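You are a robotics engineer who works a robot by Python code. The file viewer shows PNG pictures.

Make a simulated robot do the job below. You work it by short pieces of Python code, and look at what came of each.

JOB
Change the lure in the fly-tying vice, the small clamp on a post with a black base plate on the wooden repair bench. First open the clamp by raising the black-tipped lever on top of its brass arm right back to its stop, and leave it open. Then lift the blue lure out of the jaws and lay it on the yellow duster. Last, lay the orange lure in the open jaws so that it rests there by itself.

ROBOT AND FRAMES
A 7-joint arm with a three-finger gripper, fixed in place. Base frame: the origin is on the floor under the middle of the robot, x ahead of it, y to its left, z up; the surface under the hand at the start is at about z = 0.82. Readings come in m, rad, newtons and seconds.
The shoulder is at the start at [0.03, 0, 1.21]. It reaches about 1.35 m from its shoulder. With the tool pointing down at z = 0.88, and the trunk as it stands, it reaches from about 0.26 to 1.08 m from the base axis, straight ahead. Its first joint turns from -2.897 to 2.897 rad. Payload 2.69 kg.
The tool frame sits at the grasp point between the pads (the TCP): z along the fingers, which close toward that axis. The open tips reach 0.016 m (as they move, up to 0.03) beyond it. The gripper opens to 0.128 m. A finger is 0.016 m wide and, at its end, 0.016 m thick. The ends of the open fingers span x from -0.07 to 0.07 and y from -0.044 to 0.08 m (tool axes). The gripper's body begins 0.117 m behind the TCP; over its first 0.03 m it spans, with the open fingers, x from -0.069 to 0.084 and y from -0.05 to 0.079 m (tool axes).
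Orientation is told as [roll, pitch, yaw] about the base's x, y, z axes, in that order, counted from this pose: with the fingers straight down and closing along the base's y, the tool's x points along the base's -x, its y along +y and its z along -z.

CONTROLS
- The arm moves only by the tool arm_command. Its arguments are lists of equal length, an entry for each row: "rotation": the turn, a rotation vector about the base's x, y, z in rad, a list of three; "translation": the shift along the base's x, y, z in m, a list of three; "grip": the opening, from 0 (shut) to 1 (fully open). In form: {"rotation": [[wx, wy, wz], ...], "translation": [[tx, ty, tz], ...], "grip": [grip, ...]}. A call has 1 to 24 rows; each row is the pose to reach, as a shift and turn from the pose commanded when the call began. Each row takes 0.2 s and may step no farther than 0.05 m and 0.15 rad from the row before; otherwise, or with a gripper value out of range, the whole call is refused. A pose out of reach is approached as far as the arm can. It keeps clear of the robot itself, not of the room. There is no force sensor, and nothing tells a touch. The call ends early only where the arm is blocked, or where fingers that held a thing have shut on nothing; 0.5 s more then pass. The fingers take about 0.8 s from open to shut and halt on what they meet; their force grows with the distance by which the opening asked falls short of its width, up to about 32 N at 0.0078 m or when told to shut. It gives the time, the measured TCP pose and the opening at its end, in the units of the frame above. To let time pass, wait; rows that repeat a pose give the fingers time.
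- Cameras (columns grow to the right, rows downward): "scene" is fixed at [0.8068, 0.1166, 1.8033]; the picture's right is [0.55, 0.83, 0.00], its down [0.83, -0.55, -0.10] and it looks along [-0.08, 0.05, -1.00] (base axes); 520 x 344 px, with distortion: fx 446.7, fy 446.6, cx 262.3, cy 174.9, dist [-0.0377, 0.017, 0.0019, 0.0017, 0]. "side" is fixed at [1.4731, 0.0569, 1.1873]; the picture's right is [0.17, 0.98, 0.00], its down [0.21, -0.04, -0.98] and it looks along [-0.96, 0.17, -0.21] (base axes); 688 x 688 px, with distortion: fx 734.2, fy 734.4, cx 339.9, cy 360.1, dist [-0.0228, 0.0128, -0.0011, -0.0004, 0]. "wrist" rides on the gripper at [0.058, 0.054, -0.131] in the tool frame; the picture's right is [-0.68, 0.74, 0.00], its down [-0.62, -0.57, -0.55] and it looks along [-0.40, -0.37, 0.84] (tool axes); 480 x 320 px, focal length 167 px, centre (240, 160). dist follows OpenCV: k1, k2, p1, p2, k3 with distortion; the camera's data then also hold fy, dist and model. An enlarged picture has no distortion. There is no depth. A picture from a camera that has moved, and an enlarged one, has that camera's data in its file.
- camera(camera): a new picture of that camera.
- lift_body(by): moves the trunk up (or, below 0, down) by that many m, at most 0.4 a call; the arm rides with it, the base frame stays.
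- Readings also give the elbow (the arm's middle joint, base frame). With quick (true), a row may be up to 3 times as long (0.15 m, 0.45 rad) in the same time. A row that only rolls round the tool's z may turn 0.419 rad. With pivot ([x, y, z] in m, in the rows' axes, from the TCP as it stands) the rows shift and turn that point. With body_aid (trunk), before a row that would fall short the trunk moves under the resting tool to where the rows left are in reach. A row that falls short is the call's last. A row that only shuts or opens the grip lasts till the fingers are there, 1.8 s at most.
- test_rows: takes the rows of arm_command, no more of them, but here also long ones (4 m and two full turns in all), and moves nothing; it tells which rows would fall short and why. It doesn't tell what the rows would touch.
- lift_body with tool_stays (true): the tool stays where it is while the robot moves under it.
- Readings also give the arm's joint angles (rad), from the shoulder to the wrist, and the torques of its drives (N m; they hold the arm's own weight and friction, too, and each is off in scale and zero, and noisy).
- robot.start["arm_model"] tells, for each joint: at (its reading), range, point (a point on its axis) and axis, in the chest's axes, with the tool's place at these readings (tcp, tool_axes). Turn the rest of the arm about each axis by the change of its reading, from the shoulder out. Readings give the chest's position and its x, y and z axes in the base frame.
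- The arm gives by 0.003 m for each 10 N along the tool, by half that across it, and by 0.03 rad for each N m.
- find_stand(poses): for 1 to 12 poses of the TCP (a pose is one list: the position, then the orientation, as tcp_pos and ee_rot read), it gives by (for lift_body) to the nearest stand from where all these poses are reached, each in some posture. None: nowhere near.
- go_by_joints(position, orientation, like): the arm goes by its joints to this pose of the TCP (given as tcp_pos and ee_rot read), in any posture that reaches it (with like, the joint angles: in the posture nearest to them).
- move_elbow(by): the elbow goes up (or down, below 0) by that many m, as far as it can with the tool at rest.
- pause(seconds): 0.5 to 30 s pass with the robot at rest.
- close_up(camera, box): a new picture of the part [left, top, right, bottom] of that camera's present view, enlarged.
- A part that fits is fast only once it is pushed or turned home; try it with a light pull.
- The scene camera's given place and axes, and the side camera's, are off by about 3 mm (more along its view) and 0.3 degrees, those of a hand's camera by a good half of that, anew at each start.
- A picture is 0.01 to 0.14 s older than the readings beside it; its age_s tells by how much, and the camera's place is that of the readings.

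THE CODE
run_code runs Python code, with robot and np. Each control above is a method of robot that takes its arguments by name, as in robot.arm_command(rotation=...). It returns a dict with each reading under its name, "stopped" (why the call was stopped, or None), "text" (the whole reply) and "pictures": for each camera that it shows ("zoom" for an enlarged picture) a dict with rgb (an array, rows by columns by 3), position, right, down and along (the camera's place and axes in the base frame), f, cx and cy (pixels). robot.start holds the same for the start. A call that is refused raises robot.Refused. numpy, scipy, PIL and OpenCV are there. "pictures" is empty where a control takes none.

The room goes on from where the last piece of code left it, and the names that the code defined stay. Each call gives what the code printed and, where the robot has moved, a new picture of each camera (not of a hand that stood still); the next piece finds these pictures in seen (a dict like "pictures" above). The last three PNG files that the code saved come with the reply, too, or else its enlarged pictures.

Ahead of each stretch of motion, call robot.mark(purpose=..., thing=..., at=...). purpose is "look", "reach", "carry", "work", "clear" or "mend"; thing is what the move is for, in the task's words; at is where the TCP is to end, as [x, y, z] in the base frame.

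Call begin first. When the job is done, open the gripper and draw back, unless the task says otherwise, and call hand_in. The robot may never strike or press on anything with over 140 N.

Request:
begin()

```text
The code runs in /workdir/runs/start0.
time_s: 0.0
tcp_pos: [0.6148, 0.1674, 1.2249]
ee_rot: [0.001, 0.0, 0.001]
opening: 0.128
joint angles: [-0.279, 0.086, 0.223, 1.812, 0.0, 1.021, 0.279]
joint torques: [0.2, -27.43, -25.92, -18.2, -0.01, 0.19, 0.21]
elbow: [0.1752, 0.0417, 1.735]
trunk travel left (down, up): [-0.157, 0.193]
chest position: [-0.0005, -0.0007, 1.2096]
chest axes: [[1.0, 0.0, -0.0001], [0.0, 1.0, 0.0], [0.0001, 0.0, 1.0]]
at 0 s; pictures: scene, wrist, side
```

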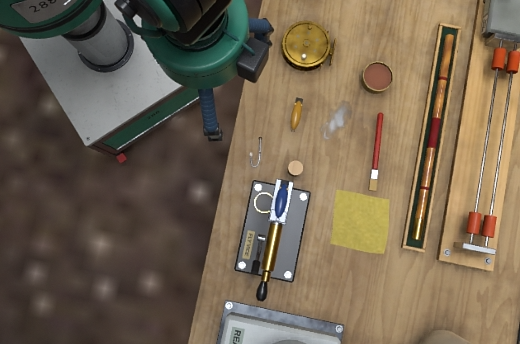

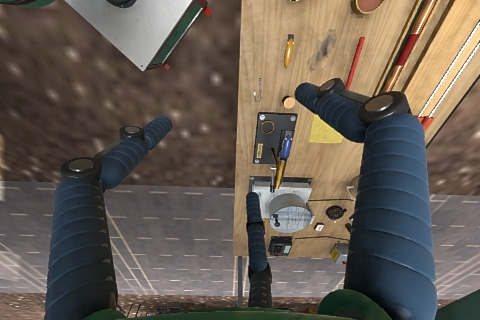

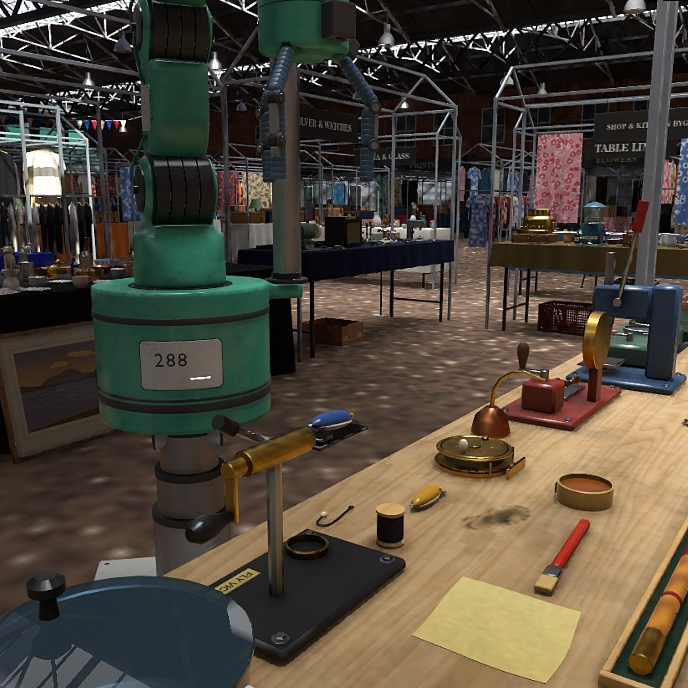

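```python
print(robot.start.keys())
print(robot.start['arm_model'])
for k,p in robot.start['pictures'].items():
    print(k,{a:b for a,b in p.items() if a!='rgb'})
from PIL import Image
z1=robot.close_up(camera='side',box=[180,380,400,600])
z2=robot.close_up(camera='side',box=[270,380,385,495])
z3=robot.close_up(camera='scene',box=[210,165,350,305])
for z in (z1,z2,z3):
    p=z['pictures']['zoom']; print(p['rgb'].shape,{a:b for a,b in p.items() if a!='rgb'})
```

```text
dict_keys(['stopped', 'text', 'time_s', 'tcp_pos', 'ee_rot', 'opening', 'joint angles', 'joint torques', 'elbow', 'trunk travel left (down, up)', 'chest position', 'chest axes', 'pictures', 'arm_model'])
{'at': [-0.27943, 0.08622, 0.22253, 1.81235, -0.00017, 1.02049, 0.27943], 'range': [[-2.86234, 2.86234], [-1.46608, 2.05949], [-0.45379, 1.65806], [0.03491, 2.56563], [-2.86234, 2.86234], [-2.00713, 2.00713], [-3.00197, 3.00197]], 'point': [[0.0299, 0.0, -0.1777], [0.0299, -0.0001, 0.0003], [0.0527, 0.0065, 0.2749], [0.1744, 0.0414, 0.5237], [0.3304, 0.0862, 0.477], [0.6139, 0.1675, 0.2961], [0.6139, 0.1675, 0.2261]], 'axis': [[0.0001, 0.0, -1.0], [-0.2758, 0.9612, 0.0], [-0.2758, 0.9612, 0.0], [-0.2758, 0.9612, 0.0], [0.8193, 0.2351, -0.5229], [-0.2759, 0.9612, -0.0001], [0.0, -0.0001, -1.0]], 'slides': [False, False, False, False, False, False, False], 'tcp': [0.6139, 0.1675, 0.0161], 'tool_axes': [[-1.0, 0.0, 0.0], [0.0, 1.0, -0.0001], [0.0, -0.0001, -1.0]]}
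scene {'position': array([0.8068, 0.1166, 1.8033]), 'right': array([0.5503, 0.8349, 0.    ]), 'down': array([ 0.8312, -0.5478, -0.095 ]), 'along': array([-0.0793,  0.0523, -0.9955]), 'f': 446.7, 'cx': 262.3, 'cy': 174.9, 'fy': 446.6, 'dist': array([-0.0377,  0.017 ,  0.0019,  0.0017,  0.    ]), 'model': 'radial', 'age_s': 0.093}
wrist {'position': array([0.5553, 0.2211, 1.3571]), 'right': array([ 0.6767,  0.7362, -0.0014]), 'down': array([ 0.616 , -0.5651,  0.5489]), 'along': array([ 0.4033, -0.3722, -0.8359]), 'f': 166.7, 'cx': 240.0, 'cy': 160.0, 'age_s': 0.024}
side {'position': array([1.4731, 0.0569, 1.1873]), 'right': array([0.1737, 0.9848, 0.    ]), 'down': array([ 0.2068, -0.0365, -0.9777]), 'along': array([-0.9628,  0.1698, -0.21  ]), 'f': 734.2, 'cx': 339.9, 'cy': 360.1, 'fy': 734.4, 'dist': array([-0.0228,  0.0128, -0.0011, -0.0004,  0.    ]), 'model': 'radial', 'age_s': 0.066}
(688, 688, 3) {'position': array([1.4731, 0.0569, 1.1873]), 'right': array([0.1737, 0.9848, 0.    ]), 'down': array([ 0.2068, -0.0365, -0.9777]), 'along': array([-0.9628,  0.1698, -0.21  ]), 'f': 2285.2, 'cx': 499.7, 'cy': -62.0, 'age_s': 0.066}
(688, 688, 3) {'position': array([1.4731, 0.0569, 1.1873]), 'right': array([0.1737, 0.9848, 0.    ]), 'down': array([ 0.2068, -0.0365, -0.9777]), 'along': array([-0.9628,  0.1698, -0.21  ]), 'f': 4385.8, 'cx': 418.0, 'cy': -118.8, 'age_s': 0.066}
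(347, 520, 3) {'position': array([0.8068, 0.1166, 1.8033]), 'right': array([0.5503, 0.8349, 0.    ]), 'down': array([ 0.8312, -0.5478, -0.095 ]), 'along': array([-0.0793,  0.0523, -0.9955]), 'f': 1103.4, 'cx': 216.2, 'cy': 24.5, 'age_s': 0.093}
at 0 s; pictures: 002_zoom.png, 003_zoom.png, 004_zoom.png
```

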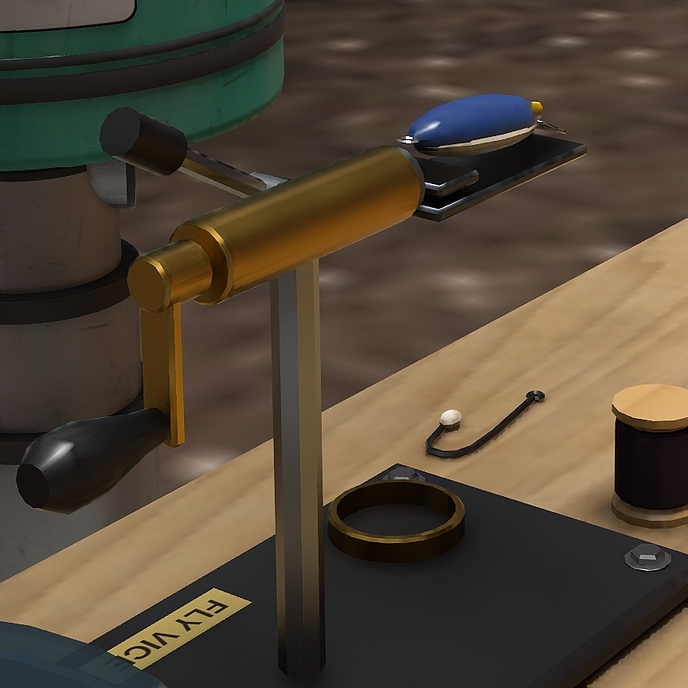

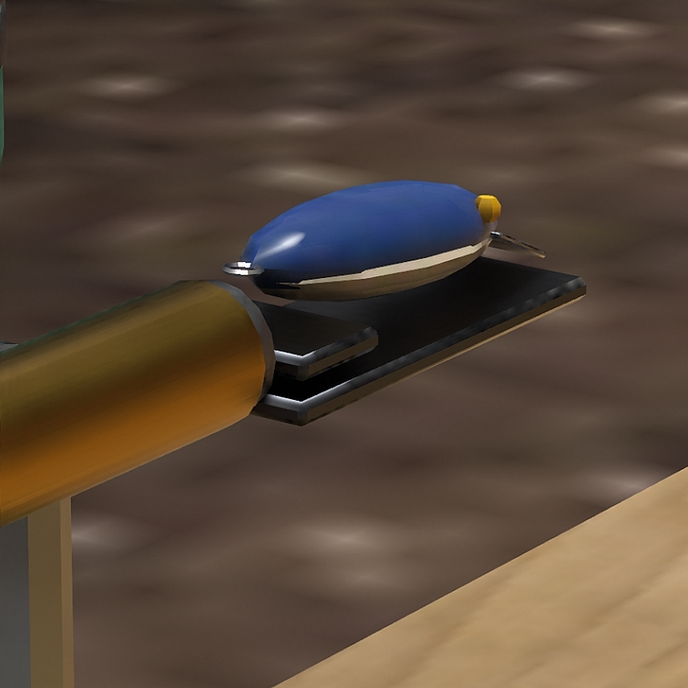

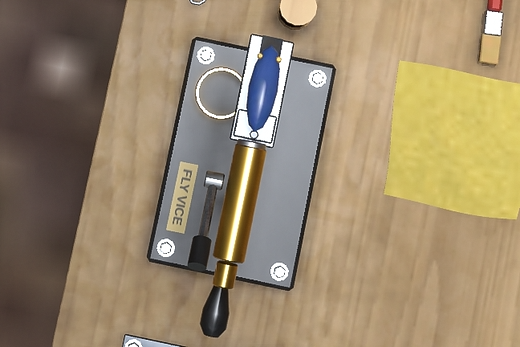

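```python
Z={}
def cu(name,cam,box,scale=None):
    z=robot.close_up(camera=cam,box=box); p=z['pictures']['zoom']; Z[name]=p
    im=Image.fromarray(p['rgb'])
    if scale: im=im.resize((im.width*scale,im.height*scale),Image.LANCZOS)
    im.save(name+'.png')
    print(name,p['rgb'].shape,p['f'],p['cx'],p['cy'])
    return p
Z['s1']=z1['pictures']['zoom'];Z['s2']=z2['pictures']['zoom'];Z['t1']=z3['pictures']['zoom']
cu('t2','scene',[240,173,326,230],2)
cu('t3','scene',[222,225,308,282],2)
cu('t4','scene',[255,86,341,143],2)
```

```text
t2 (347, 520, 3) 2700.1 135.0 12.3
t3 (347, 520, 3) 2697.5 243.9 -301.7
t4 (347, 520, 3) 2694.9 44.4 538.9
at 0 s; pictures: t2.png, t3.png, t4.png
```

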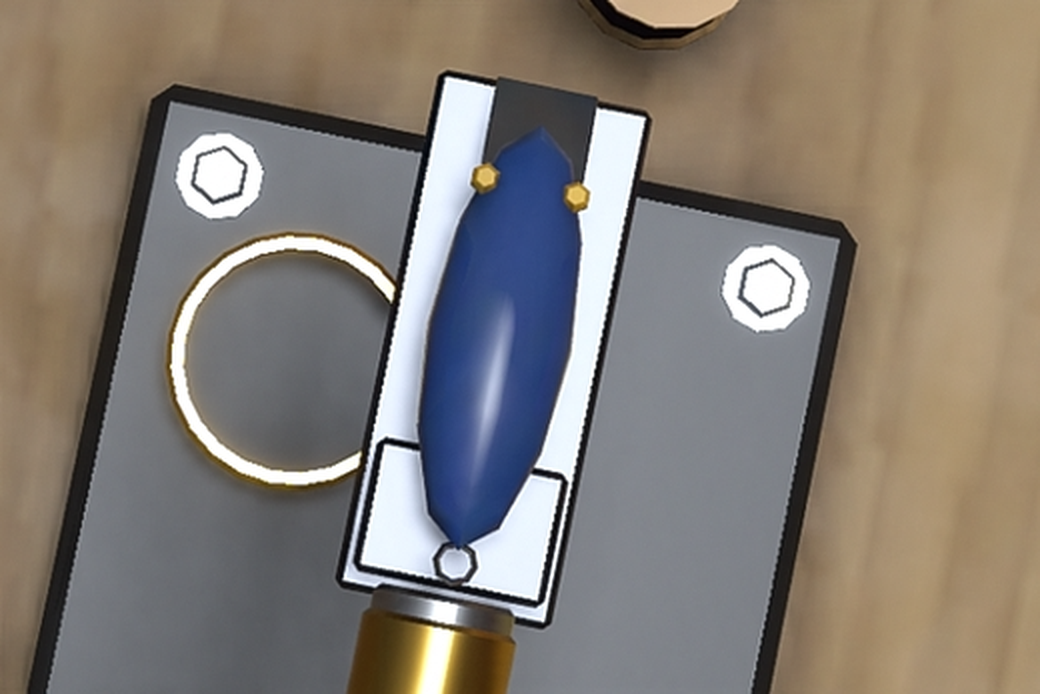

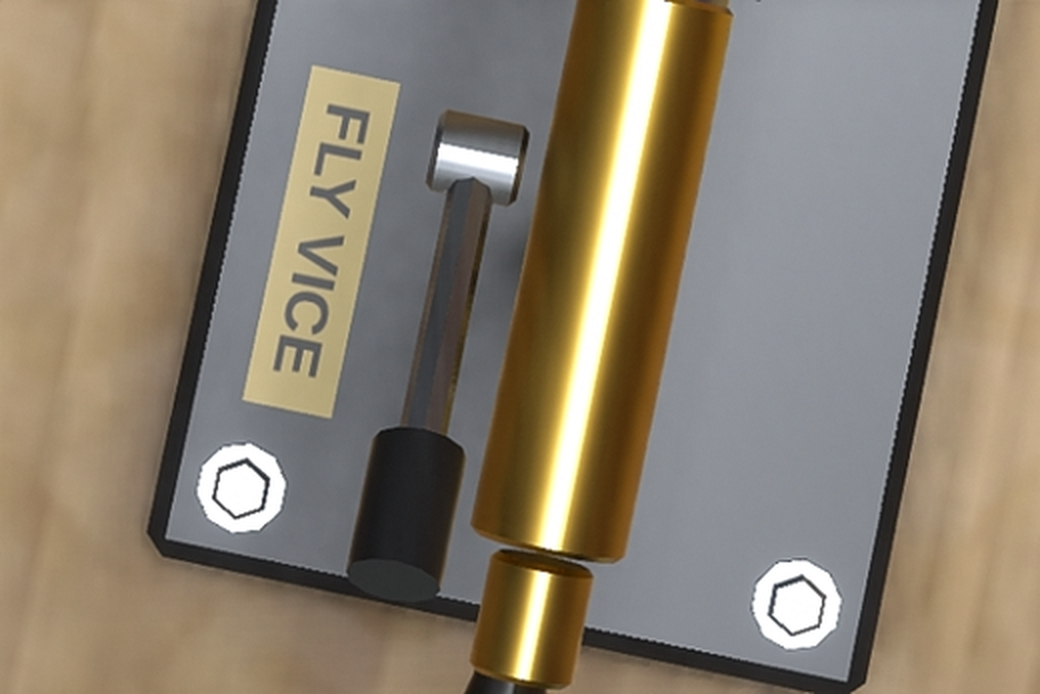

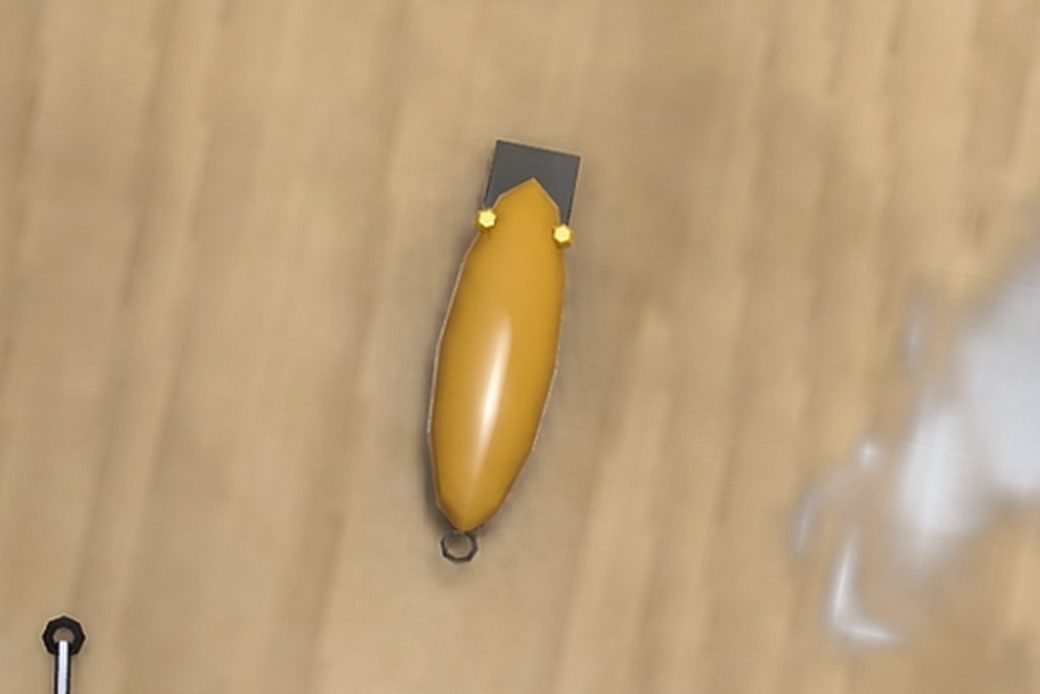

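```python
cu('s3','side',[195,390,310,505])
cu('s4','side',[370,440,485,555])
cu('w1','wrist',[235,115,325,195],2)
```

```text
s3 (688, 688, 3) 4382.6 866.5 -178.7
s4 (688, 688, 3) 4369.9 -178.9 -476.0
w1 (320, 480, 3) 666.8 80.0 180.0
at 0 s; pictures: s3.png, s4.png, w1.png
```

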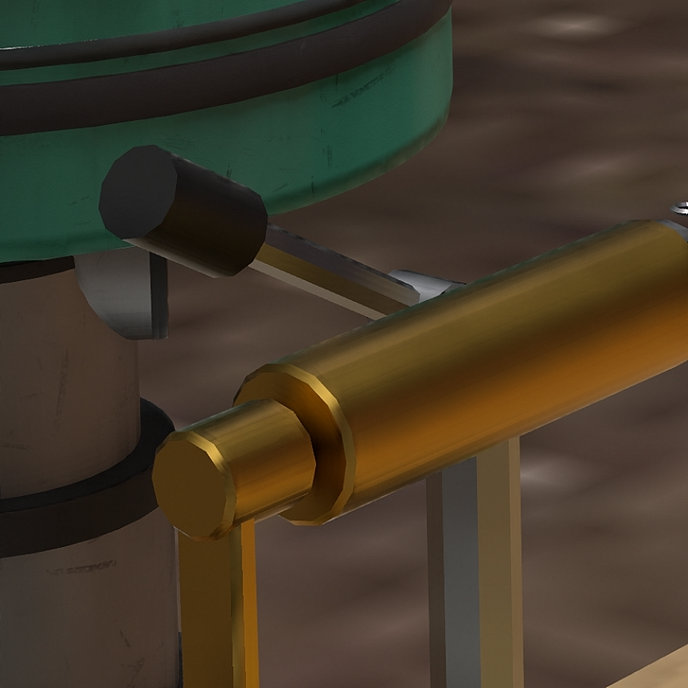

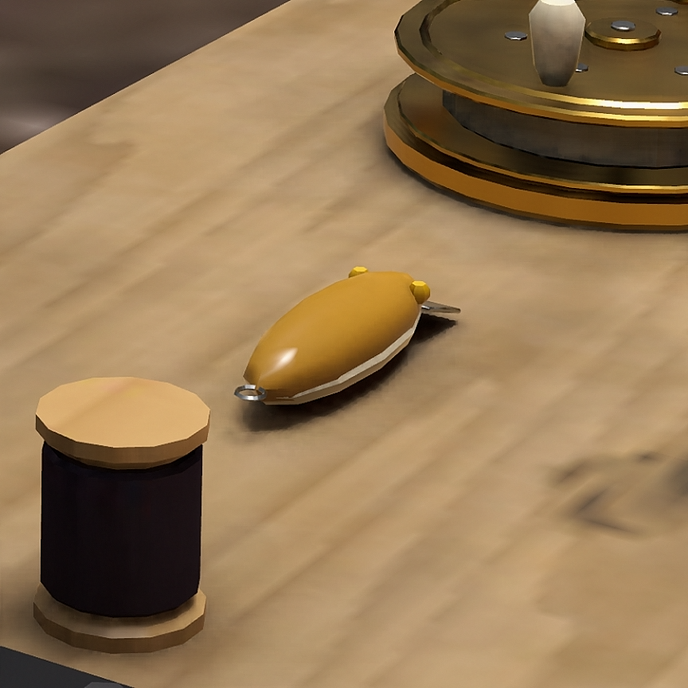

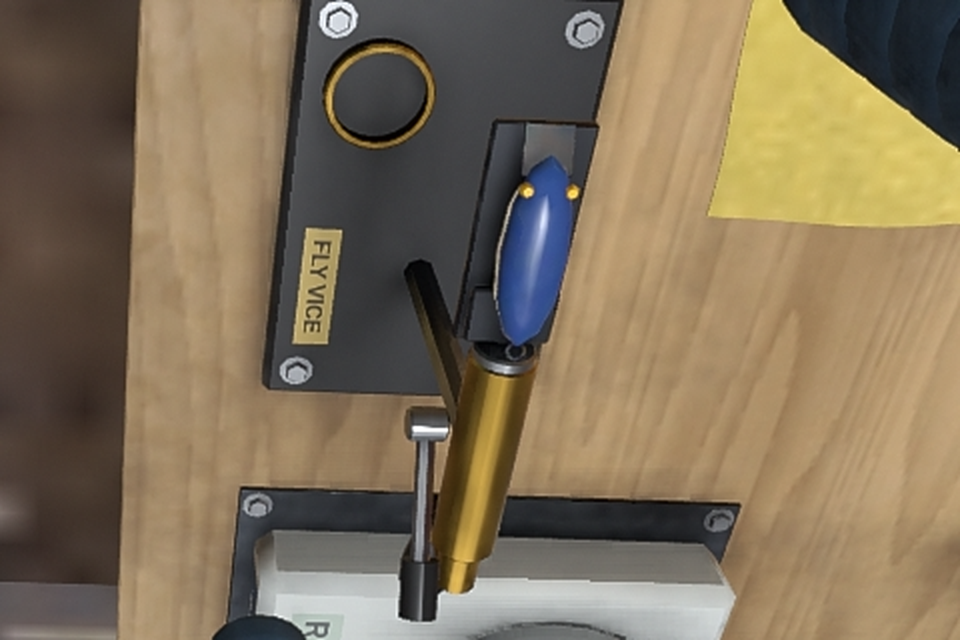

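```python
import cv2
np.set_printoptions(precision=4,suppress=True)
def ray(p,u,v,s=1):
    if s!=1: u=(u+0.5)/s-0.5; v=(v+0.5)/s-0.5
    if 'dist' in p:
        K=np.array([[p['f'],0,p['cx']],[0,p['fy'],p['cy']],[0,0,1]])
        x,y=cv2.undistortPoints(np.array([[[u,v]]],float),K,p['dist'])[0,0]
    else:
        x=(u-p['cx'])/p['f']; y=(v-p['cy'])/p['f']
    d=p['right']*x+p['down']*y+p['along']
    return np.array(p['position']),d/np.linalg.norm(d)
def tri(*rs):
    A=np.zeros((3,3));b=np.zeros(3)
    for o,d in rs:
        M=np.eye(3)-np.outer(d,d);A+=M;b+=M@o
    X=np.linalg.solve(A,b)
    return X,np.array([np.linalg.norm(np.cross(X-o,d)) for o,d in rs])
def onz(r,z):
    o,d=r; return o+d*(z-o[2])/d[2]
def proj(p,X,s=1):
    d=np.array(X)-p['position']; x=d@p['right']/(d@p['along']); y=d@p['down']/(d@p['along'])
    if 'dist' in p:
        k1,k2,p1,p2,k3=p['dist']; r2=x*x+y*y; k=1+k1*r2+k2*r2*r2
        x,y=x*k+2*p1*x*y+p2*(r2+2*x*x), y*k+p1*(r2+2*y*y)+2*p2*x*y
    u=x*p['f']+p['cx']; v=y*p.get('fy',p['f'])+p['cy']
    return np.array([(u+0.5)*s-0.5,(v+0.5)*s-0.5])
P={}
def T(n,*a):
    X,e=tri(*[ray(Z[x[0]],*x[1:]) for x in a]); P[n]=X; print(n,X,e)
T('b_ring',('t2',455,563,2),('s2',243,268))
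T('b_ring3',('t2',455,563,2),('s2',243,268),('w1',516,352,2))
T('b_eyeR',('t2',576,195,2),('s2',488,208))
T('b_eyeR3',('t2',576,195,2),('s2',488,208),('w1',573,191,2))
T('b_lipR',('t2',597,96,2),('s2',546,254))
T('jawFR',('t2',650,113,2),('s2',586,281))
T('jawBR',('t2',550,628,2),('s2',302,408))
T('ujFR',('t2',567,475,2),('s2',377,332))
T('ujBR',('t2',541,606,2),('s2',303,363))
T('levtip',('t3',394,580,2),('s3',138,192))
T('brassend',('t3',521,680,2),('s3',190,488))
T('hub',('t3',478,158,2),('w1',427,424,2))
T('levknob0',('t3',418,445,2),('s3',232,232),('w1',420,565,2))
T('o_ring',('t4',459,546,2),('s4',249,392))
T('o_eyeR',('t4',562,235,2),('s4',419,291))
T('o_eyeL',('t4',486,218,2),('s4',359,275))
T('o_lipR',('t4',580,157,2),('s4',461,309))
T('boltFR',('t2',766,287,2),('s1',648,551))
T('boltFL',('t2',219,175,2),('s1',403,472))
```

```text
b_ring [0.8253 0.1407 0.9856] [0.0028 0.0028]
b_ring3 [0.8207 0.1419 0.9811] [0.0058 0.0038 0.005 ]
b_eyeR [0.7891 0.1867 0.9824] [0.0025 0.0025]
b_eyeR3 [0.7842 0.1885 0.978 ] [0.0058 0.0034 0.005 ]
b_lipR [0.7779 0.1989 0.9705] [0.0025 0.0025]
jawFR [0.7845 0.2045 0.9675] [0.0024 0.0024]
jawBR [0.842  0.1476 0.9681] [0.0025 0.0025]
ujFR [0.8238 0.1624 0.9735] [0.0024 0.0024]
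ujBR [0.8382 0.1483 0.974 ] [0.0027 0.0027]
levtip [0.8798 0.0555 1.0093] [0.0033 0.0033]
brassend [0.9059 0.0607 0.9752] [0.0034 0.0034]
hub [0.8381 0.0948 0.9533] [0.0007 0.0007]
levknob0 [0.8631 0.0683 0.9953] [0.0049 0.0041 0.0038]
o_ring [0.686  0.2797 0.8355] [0.0025 0.0025]
o_eyeR [0.6489 0.3267 0.8387] [0.0023 0.0023]
o_eyeL [0.6386 0.3168 0.8389] [0.0023 0.0023]
o_lipR [0.6369 0.3399 0.8289] [0.0025 0.0025]
boltFR [0.8184 0.2177 0.8422] [0.0028 0.0028]
boltFL [0.748  0.1478 0.8425] [0.0032 0.0032]
at 0 s; pictures: none, as the robot has not moved
```

```python
cu('s5','side',[230,30,420,220])
cu('t5','scene',[150,0,300,150],2)
p=robot.camera(camera='wrist')['pictures']['wrist']; Z['w0']=p
Image.fromarray(p['rgb']).resize((1440,960),Image.LANCZOS).save('w0.png')
```

```text
s5 (688, 688, 3) 2646.5 397.6 1192.8
t5 (347, 520, 3) 1019.2 346.3 403.5
at 0 s; pictures: s5.png, t5.png, w0.png
```

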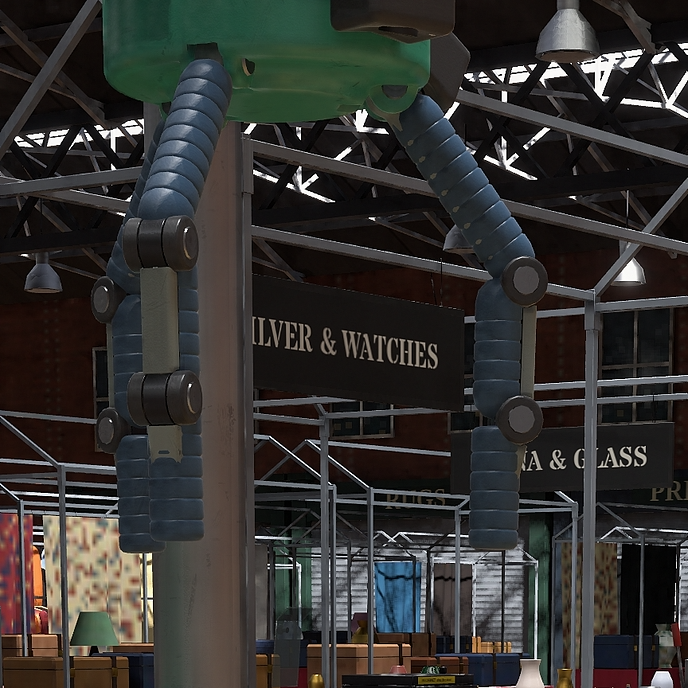

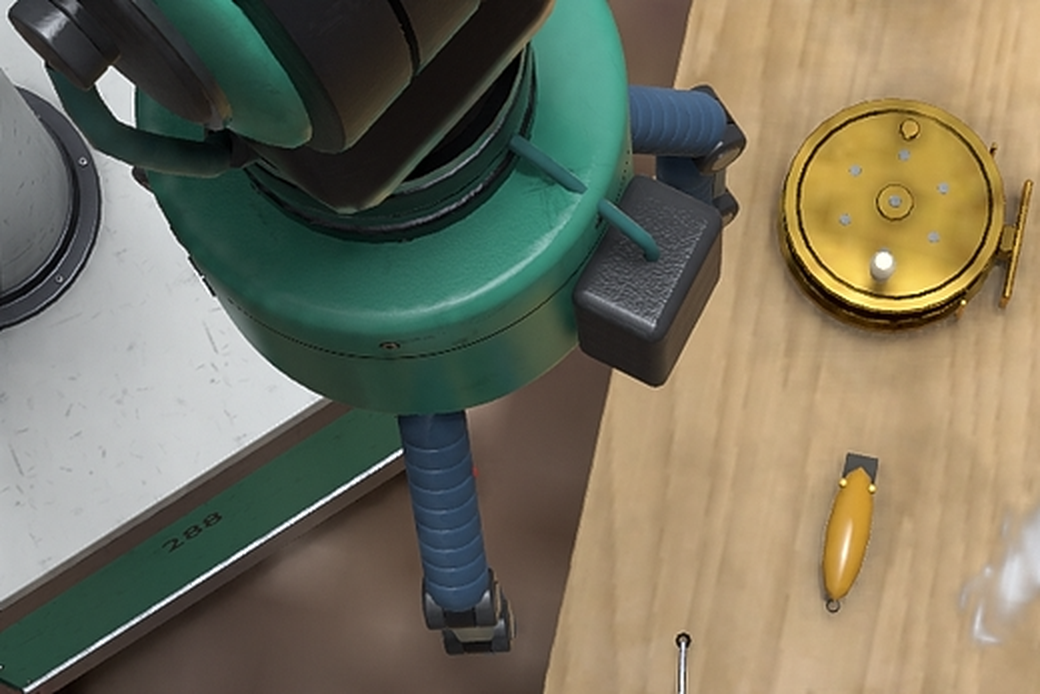

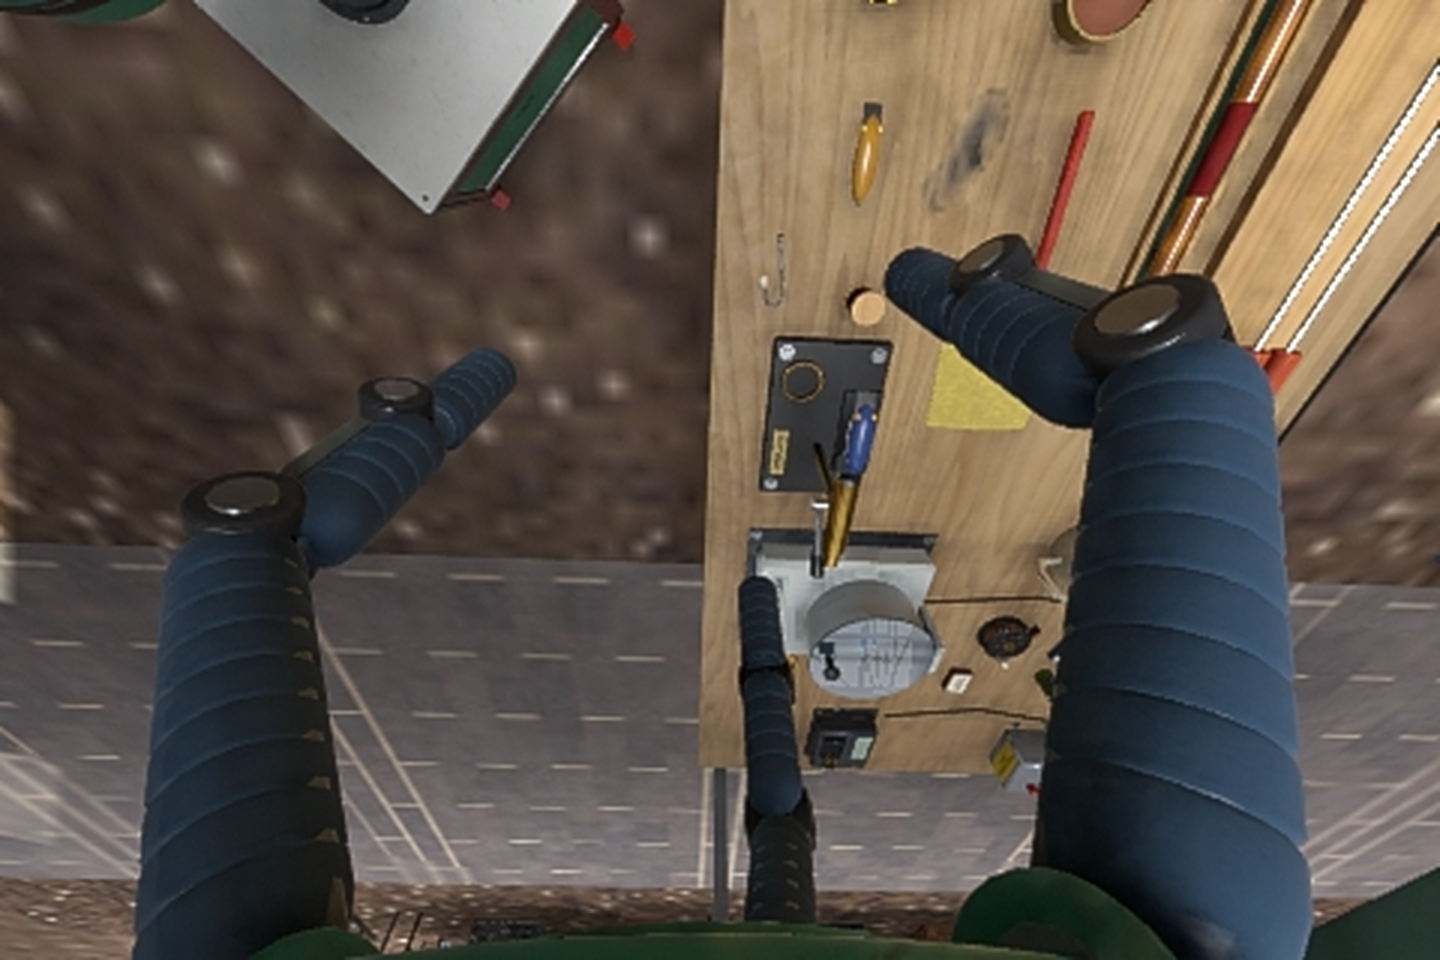

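```python
from scipy.spatial.transform import Rotation as Rot
R0=np.array([[-1,0,0],[0,1,0],[0,0,-1.]]).T
def Rtool(rpy): return Rot.from_euler('xyz',rpy).as_matrix()@R0
st=robot.start
tcp=np.array(st['tcp_pos']);Rt=Rtool(st['ee_rot'])
for a in (90,210,330):
    X=tcp+Rt@np.array([0.072*np.cos(np.radians(a)),0.072*np.sin(np.radians(a)),0.016])
    print(a,X,proj(Z['s5'],X),proj(Z['w0'],X,3))
cu('w2','wrist',[245,20,335,100],2)
cu('w3','wrist',[130,100,200,160],2)
cu('s6','side',[250,100,390,200])
```

```text
90 [0.6147 0.2394 1.209 ] [492.684  555.5593] [912.2362 285.7065]
210 [0.6772 0.1315 1.2089] [176.1413 548.9787] [761.4849 588.4755]
330 [0.5525 0.1314 1.2089] [141.4093 559.0952] [503.9904 377.2933]
w2 (320, 480, 3) 666.8 40.0 560.0
w3 (320, 480, 3) 889.0 640.0 320.0
s6 (688, 688, 3) 3602.0 441.6 1375.5
at 0 s; pictures: w2.png, w3.png, s6.png
```

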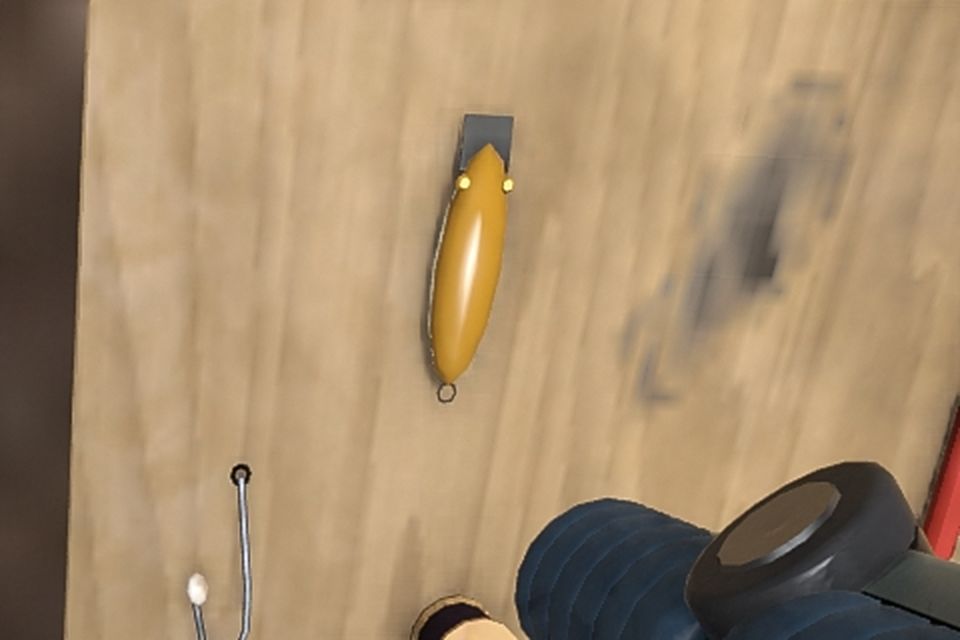

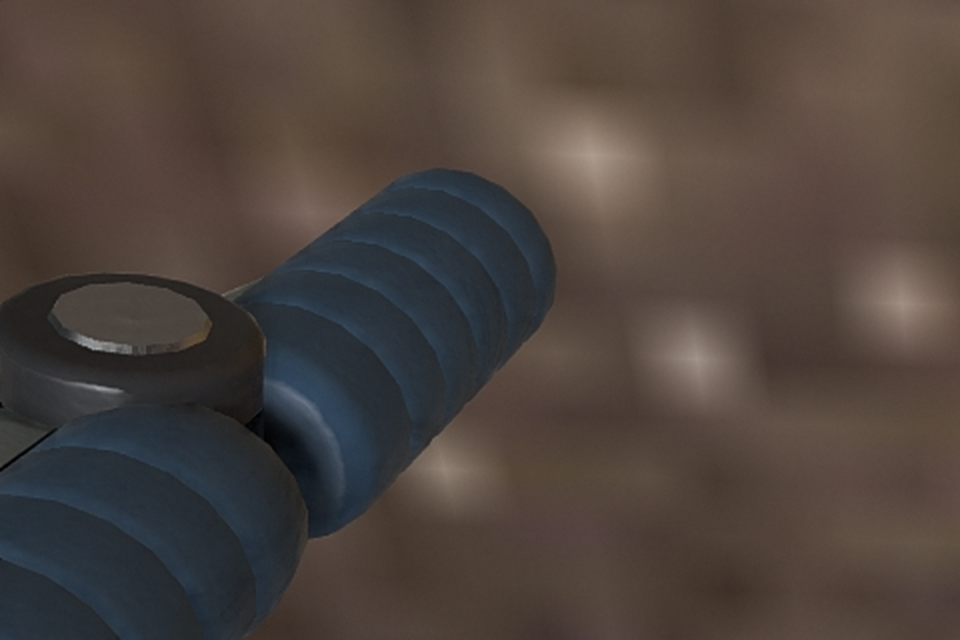

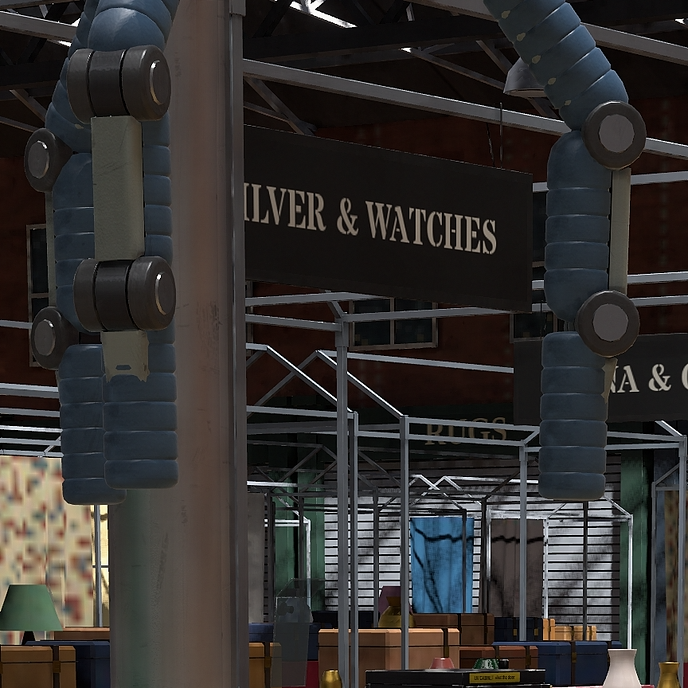

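```python
from scipy.optimize import least_squares
camof=lambda n:{'s':'side','t':'scene','w':'wrist'}[n[0]]
OBS={
'b_ring':[('t2',455,563,2),('s2',243,268,1),('w1',516,352,2)],
'b_eyeR':[('t2',576,195,2),('s2',488,208,1),('w1',573,191,2)],
'b_eyeL':[('t2',485,177,2),('w1',527,190,2)],
'b_lipR':[('t2',597,96,2),('s2',546,254,1),('w1',576,125,2)],
'jawFR':[('t2',650,113,2),('s2',586,281,1),('w1',599,124,2)],
'jawBR':[('t2',550,628,2),('s2',302,408,1)],
'ujFR':[('t2',567,475,2),('s2',377,332,1)],
'ujBR':[('t2',541,606,2),('s2',303,363,1)],
'levtip':[('t3',394,580,2),('s3',138,192,1)],
'o_ring':[('t4',459,546,2),('s4',249,392,1),('w2',446,392,2)],
'o_eyeR':[('t4',562,235,2),('s4',419,291,1),('w2',508,185,2)],
'o_eyeL':[('t4',486,218,2),('s4',359,276,1),('w2',463,183,2)],
'o_lipR':[('t4',580,157,2),('s4',461,309,1),('w2',514,116,2)],
'boltFR':[('t2',766,287,2),('s1',648,550,1),('w1',585,31,2)],
'boltFL':[('t2',219,175,2),('s1',403,471,1),('w1',338,20,2)],
'boltBL':[('t3',241,488,2),('w1',296,372,2)],
'hookeye':[('t4',63,636,2),('s1',535,396,1),('w2',240,474,2)],
}
KNOWN=[]
for a,uv in ((90,(571,500)),(210,(140,488)),(330,(94,504))):
    KNOWN.append((tcp+Rt@np.array([0.072*np.cos(np.radians(a)),0.072*np.sin(np.radians(a)),0.016]),('s6',*uv,1)))
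COR={k:np.zeros(6) for k in ('side','scene','wrist')}
def cor(p,c):
    M=np.array([p['right'],p['down'],p['along']]).T
    M2=M@Rot.from_rotvec(c[3:]).as_matrix()
    q=dict(p); q['position']=p['position']+M@c[:3]; q['right'],q['down'],q['along']=M2.T
    return q
def C(n): return cor(Z[n],COR[camof(n)])
def bundle(verbose=True):
    names=list(OBS)
    x0=np.concatenate([np.zeros(18)]+[tri(*[ray(Z[o[0]],*o[1:]) for o in OBS[n]])[0] for n in names])
    def res(x):
        cs={'side':x[:6],'scene':x[6:12],'wrist':x[12:18]}
        cache={}
        def cc(n):
            if n not in cache: cache[n]=cor(Z[n],cs[camof(n)])
            return cache[n]
        r=[x[:6]/[.003,.003,.005,.005,.005,.005],x[6:12]/[.003,.003,.005,.005,.005,.005],x[12:18]/[.0017,.0017,.003,.003,.003,.003]]
        for i,n in enumerate(names):
            X=x[18+3*i:21+3*i]
            for o in OBS[n]:
                c=cc(o[0]); dist=(X-c['position'])@c['along']
                r.append((proj(c,X,o[3])-o[1:3])/o[3]/c['f']*dist/0.0005)
        for X,o in KNOWN:
            c=cc(o[0]); dist=(X-c['position'])@c['along']
            r.append((proj(c,X,o[3])-o[1:3])/o[3]/c['f']*dist/0.001)
        return np.concatenate(r)
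    s=least_squares(res,x0,x_scale=0.001)
    x=s.x; COR.update({'side':x[:6],'scene':x[6:12],'wrist':x[12:18]})
    cov=np.linalg.inv(s.jac.T@s.jac); sd=np.sqrt(np.diag(cov))
    print(COR,'cost',s.cost,'max',np.abs(s.fun).max())
    for i,n in enumerate(names):
        P[n]=x[18+3*i:21+3*i]
        if verbose: print(n,P[n],sd[18+3*i:21+3*i])
bundle()
```

```text
{'side': array([-0.0008,  0.001 , -0.0023, -0.002 ,  0.0006,  0.0013]), 'scene': array([ 0.0006, -0.0026,  0.0025,  0.0093, -0.0003,  0.001 ]), 'wrist': array([ 0.0002,  0.0001,  0.0009, -0.0011,  0.0019, -0.0004])} cost 5.462613785800883 max 1.8568563511732756
b_ring [0.8165 0.1441 0.9804] [0.0019 0.0011 0.0014]
b_eyeR [0.7802 0.1907 0.9772] [0.0019 0.0011 0.0014]
b_eyeL [0.7701 0.1804 0.9778] [0.0019 0.0011 0.0018]
b_lipR [0.7687 0.203  0.9649] [0.0019 0.0011 0.0014]
jawFR [0.7752 0.2086 0.9618] [0.0019 0.0011 0.0014]
jawBR [0.833  0.1511 0.9623] [0.002  0.0011 0.0015]
ujFR [0.8148 0.166  0.9679] [0.002  0.0011 0.0014]
ujBR [0.8293 0.1517 0.9683] [0.002  0.0011 0.0015]
levtip [0.8714 0.0578 1.0042] [0.002  0.0012 0.0014]
o_ring [0.6745 0.2855 0.8269] [0.0021 0.0014 0.0021]
o_eyeR [0.6375 0.333  0.8305] [0.0022 0.0015 0.0021]
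o_eyeL [0.6273 0.3228 0.8306] [0.0022 0.0015 0.0021]
o_lipR [0.6251 0.3466 0.8203] [0.0022 0.0016 0.0022]
boltFR [0.8081 0.2224 0.8337] [0.0021 0.0013 0.002 ]
boltFL [0.7371 0.1516 0.8342] [0.0021 0.0013 0.002 ]
boltBL [0.8575 0.0311 0.8338] [0.0022 0.0015 0.0027]
hookeye [0.6474 0.2162 0.819 ] [0.0022 0.0013 0.0021]
at 0 s; pictures: none, as the robot has not moved
```

```python
fa=np.array([-1,1,0])/np.sqrt(2); fb=np.array([1,1,0])/np.sqrt(2); ez=np.array([0,0,1.])
def V(X): return np.array([X@fa,X@fb,X[2]])
def W(a,b,z): return a*fa+b*fb+z*ez
for n in OBS: print(n,V(P[n]))
def TT(*a):
    X,e=tri(*[ray(C(x[0]),*x[1:]) for x in a]); return X,V(X),e
print('hub',TT(('t3',478,158,2),('w1',427,424,2)))
print('brassend',TT(('t3',521,682,2),('s3',190,488)))
print('knob0',TT(('t3',418,447,2),('s3',232,232),('w1',420,567,2)))
for z in (0.955,0.96,0.965,0.97,0.975):
    X=onz(ray(C('t3'),478,158,2),z); print(z,V(X),proj(C('s3'),X),proj(C('w1'),X,2))
for n,(u,v,z) in dict(nose=(541,127,.976),tail=(458,546,.98),L=(427,325,.977),R=(573,352,.977),jFL=(441,71,.962),jBL=(337,586,.962),uFL=(381,439,.968),uBL=(355,571,.968)).items():
    print(n,V(onz(ray(C('t2'),u,v,2),z)))
for n,(u,v,z) in dict(nose=(533,178,.828),tail=(463,532,.827),L=(436,345,.827),R=(558,368,.827)).items():
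    print(n,V(onz(ray(C('t4'),u,v,2),z)))
for n,(u,v,z) in dict(armL=(472,525,.97),armR=(626,558,.97),armFR=(733,10,.97),hubL=(433,150,.97),hubR=(524,167,.97),hubF=(487,117,.97),knobL=(348,571,1.004),knobR=(440,588,1.004)).items():
    print(n,V(onz(ray(C('t3'),u,v,2),z)))
Z['t0']=robot.start['pictures']['scene'];Z['s0']=robot.start['pictures']['side']
for uv in ((336,190),(389,198),(385,254),(331,243)): print('duster',onz(ray(C('t0'),*uv),0.82),V(onz(ray(C('t0'),*uv),0.82)))
```

```text
b_ring [-0.4755  0.6792  0.9804]
b_eyeR [-0.4169  0.6865  0.9772]
b_eyeL [-0.417   0.6721  0.9778]
b_lipR [-0.4     0.6871  0.9649]
jawFR [-0.4007  0.6957  0.9618]
jawBR [-0.4822  0.6959  0.9623]
ujFR [-0.4588  0.6936  0.9679]
ujBR [-0.4791  0.6937  0.9683]
levtip [-0.5753  0.6571  1.0042]
o_ring [-0.2751  0.6788  0.8269]
o_eyeR [-0.2153  0.6863  0.8305]
o_eyeL [-0.2153  0.6718  0.8306]
o_lipR [-0.1969  0.6871  0.8203]
boltFR [-0.4142  0.7287  0.8337]
boltFL [-0.414   0.6284  0.8342]
boltBL [-0.5843  0.6283  0.8338]
hookeye [-0.3049  0.6106  0.819 ]
hub (array([0.8285, 0.1007, 0.9692]), array([-0.5146,  0.657 ,  0.9692]), array([0., 0.]))
brassend (array([0.8976, 0.0631, 0.9694]), array([-0.5901,  0.6793,  0.9694]), array([0.0002, 0.0002]))
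knob0 (array([0.8591, 0.0703, 0.9948]), array([-0.5577,  0.6572,  0.9948]), array([0.0011, 0.0013, 0.0017]))
0.955 [-0.5151  0.6571  0.955 ] [423.8226 402.8668] [420.5921 402.2876]
0.96 [-0.5149  0.6571  0.96  ] [423.7217 371.8351] [422.8307 409.7843]
0.965 [-0.5148  0.6571  0.965 ] [423.6206 340.7206] [425.109  417.4139]
0.97 [-0.5146  0.657   0.97  ] [423.5191 309.5229] [427.428 425.18 ]
0.975 [-0.5144  0.657   0.975 ] [423.4174 278.2417] [429.7889 433.0863]
nose [-0.4076  0.6791  0.976 ]
tail [-0.4729  0.6791  0.98  ]
L [-0.4409  0.6679  0.977 ]
R [-0.4405  0.6906  0.977 ]
jFL [-0.4008  0.6625  0.962 ]
jBL [-0.4824  0.6625  0.962 ]
uFL [-0.459   0.6646  0.968 ]
uBL [-0.4796  0.6647  0.968 ]
nose [-0.205  0.679  0.828]
tail [-0.2726  0.6792  0.827 ]
L [-0.2392  0.6675  0.827 ]
R [-0.239   0.6904  0.827 ]
armL [-0.5688  0.6672  0.97  ]
armR [-0.5689  0.691   0.97  ]
armFR [-0.4848  0.6908  0.97  ]
hubL [-0.5148  0.6501  0.97  ]
hubR [-0.5145  0.6642  0.97  ]
hubF [-0.5082  0.6571  0.97  ]
knobL [-0.5754  0.6503  1.004 ]
knobR [-0.5751  0.6639  1.004 ]
duster [0.836  0.2919 0.82  ] [-0.3847  0.7975  0.82  ]
duster [0.9148 0.3794 0.82  ] [-0.3786  0.9152  0.82  ]
duster [1.0096 0.3021 0.82  ] [-0.5003  0.9275  0.82  ]
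duster [0.9253 0.2176 0.82  ] [-0.5004  0.8081  0.82  ]
at 0 s; pictures: none, as the robot has not moved
```

```python
print('lidknob',TT(('s0',46,581),('w0',832,673,3)))
HUB=W(-0.5146,0.657,0.9695)
cmd={'p':np.array([0.6143,0.1674,1.2252]),'R':Rot.identity(),'g':1.0}
def ori(phi,yaw):  # phi: tool z leans toward +a
    return Rot.from_rotvec(fb*np.radians(phi))*Rot.from_euler('z',yaw,degrees=True)
def zt(R): return R.apply([0,0,-1.])
print(V(zt(ori(50,-15))))
def rows(poses):
    return dict(rotation=[(R*cmd['R'].inv()).as_rotvec().tolist() for p,R,g in poses],
                translation=[(p-cmd['p']).tolist() for p,R,g in poses],grip=[float(g) for p,R,g in poses])
def lev(th): return -np.cos(np.radians(th))*fa+np.sin(np.radians(th))*ez
for phi in (60,55,50,45,40):
    R=ori(phi,-15); K=HUB+0.06*lev(30)
    ps=[(K-0.07*zt(R),R,.3),(K-0.02*zt(R),R,.3)]
    for th in (60,90,120):
        R2=ori(90-th,-15); ps.append((HUB+0.08*lev(th),R2,.1))
    print(phi,robot.test_rows(**rows(ps))['text'])
```

```text
lidknob (array([ 1.0529, -0.0467,  0.9651]), array([-0.7776,  0.7115,  0.9651]), array([0.0012, 0.0012]))
[ 0.766   0.     -0.6428]
60 would fall short: row 1 (row 1: joint 6 at its end (1 is at the shoulder); short by 0.024 m and 0.07 rad; another posture of the arm reaches the last pose; with body_aid the robot looks for a place from which the rows are in reach)
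55 would fall short: row 1 (row 1: joint 6 at its end (1 is at the shoulder); short by 0.006 m and 0.017 rad; another posture of the arm reaches the last pose; with body_aid the robot looks for a place from which the rows are in reach)
50 every row is in reach
45 every row is in reach
40 every row is in reach
at 0 s; pictures: scene, wrist, side
```

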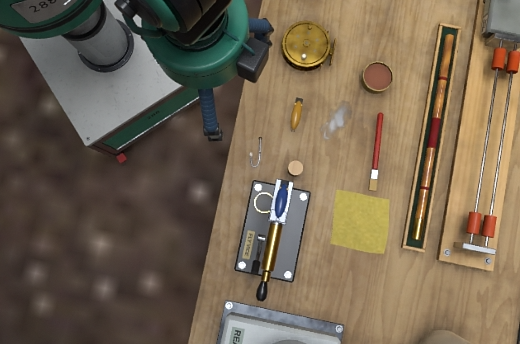

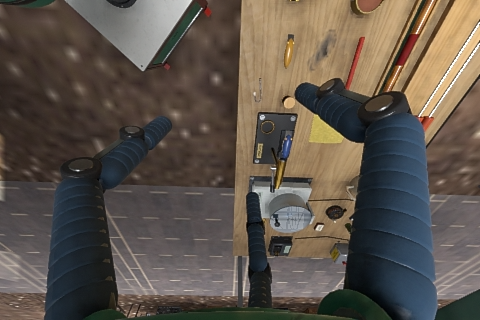

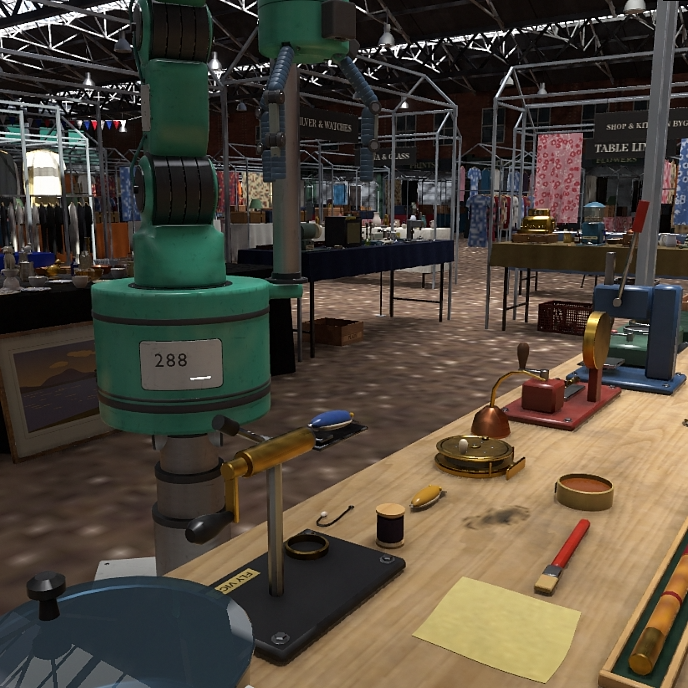

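```python
from scipy.spatial.transform import Slerp
from math import comb
LOG=[]
def go(poses,test=False):
    pp,Rp=cmd['p'],cmd['R']; ms=0;mr=0
    for p,R,g in poses:
        ms=max(ms,np.linalg.norm(p-pp)); mr=max(mr,(R*Rp.inv()).magnitude()); pp,Rp=p,R
    print('rows',len(poses),'max step',round(ms,4),round(mr,3))
    if test:
        t=robot.test_rows(**rows(poses))['text']; print(t); return t
    r=robot.arm_command(**rows(poses)); LOG.append(r)
    cmd['p'],cmd['R'],cmd['g']=poses[-1]
    print(r['text']); 
    print('err V',V(np.array(r['tcp_pos'])-cmd['p']),'rot',V((Rot.from_euler('xyz',r['ee_rot'])*cmd['R'].inv()).as_rotvec()))
    return r
def ease(t): return t*t*(3-2*t)
def curve(ctrl,R1,g1,n,rspan=(0,1),gspan=(0,1),start=None):
    p0,Ra,g0=start or (cmd['p'],cmd['R'],cmd['g'])
    pts=np.array([p0]+list(ctrl)); m=len(pts)-1
    u=np.linspace(0,1,400)
    B=sum(comb(m,i)*np.outer(u**i*(1-u)**(m-i),pts[i]) for i in range(m+1))
    s=np.r_[0,np.cumsum(np.linalg.norm(np.diff(B,axis=0),axis=1))]; s/=s[-1]
    sl=Slerp([0,1],Rot.concatenate([Ra,R1])); out=[]
    for k in range(1,n+1):
        e=ease(k/n); p=np.array([np.interp(e,s,B[:,j]) for j in range(3)])
        fr=np.clip((e-rspan[0])/(rspan[1]-rspan[0]),0,1); fg=np.clip((e-gspan[0])/(gspan[1]-gspan[0]),0,1)
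        out.append((p,sl(fr),g0+(g1-g0)*fg))
    return out
def tips(p,R,g):
    Rr=g*0.064+0.008; ext=0.03-(0.073-np.sqrt(0.073**2-(Rr-0.03)**2))
    M=R.as_matrix()@R0
    return [p+M@np.array([Rr*np.cos(np.radians(a)),Rr*np.sin(np.radians(a)),ext]) for a in (90,210,330)]
K=HUB+0.06*lev(30); RL=ori(50,-15); pre=K-0.062*zt(RL)
ps=curve([pre+W(0.01,0,0.13),pre],RL,0.25,14,gspan=(0,.8))
for q in ps: print(V(q[0]),min(t[2] for t in tips(*q)).round(3))
t=go(ps,test=True)
if 'every row' in t:
    robot.mark(purpose='reach',thing='black-tipped lever',at=(K-0.02*zt(RL)).tolist())
    r=go(ps)
    cu('s7','side',[150,350,290,490]); cu('w4','wrist',[180,100,300,180],2)
```

```text
[-0.3213  0.5546  1.2242] 1.206
[-0.336   0.56    1.2212] 1.199
[-0.3585  0.5681  1.2162] 1.189
[-0.3872  0.5784  1.2092] 1.176
[-0.4203  0.5903  1.1998] 1.161
[-0.456   0.6031  1.1879] 1.146
[-0.4925  0.6161  1.1731] 1.129
[-0.5277  0.6286  1.1549] 1.111
[-0.5593  0.6395  1.1334] 1.092
[-0.5846  0.6482  1.1088] 1.071
[-0.6017  0.6537  1.0833] 1.045
[-0.6104  0.6563  1.0606] 1.023
[-0.6135  0.6569  1.045 ] 1.007
[-0.6141  0.657   1.0394] 1.002
rows 14 max step 0.0415 0.097
every row is in reach
rows 14 max step 0.0415 0.097
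time_s: 3.3
tcp_pos: [0.8992, 0.0291, 1.0384]
ee_rot: [0.536, 0.73, -0.053]
opening: 0.0315
joint angles: [0.119, 1.223, 0.014, 0.684, 0.527, 1.927, 0.145]
joint torques: [0.52, -60.52, -36.83, -18.8, 0.88, 1.67, 0.24]
elbow: [0.5586, -0.0644, 1.3528]
joints allow a turn about the tool's z of: [2.793, -3.142]
trunk travel left (down, up): [-0.157, 0.193]
chest position: [-0.0, -0.0009, 1.2096]
chest axes: [[1.0, 0.0, -0.0005], [0.0, 1.0, 0.0001], [0.0005, -0.0001, 1.0]]
err V [-0.0012 -0.0006 -0.001 ] rot [0.0039 0.0028 0.0015]
s7 (688, 688, 3) 3597.7 932.3 49.4
w4 (320, 480, 3) 666.8 240.0 240.0
at 3 s; pictures: scene, wrist, side, s7.png, w4.png
```

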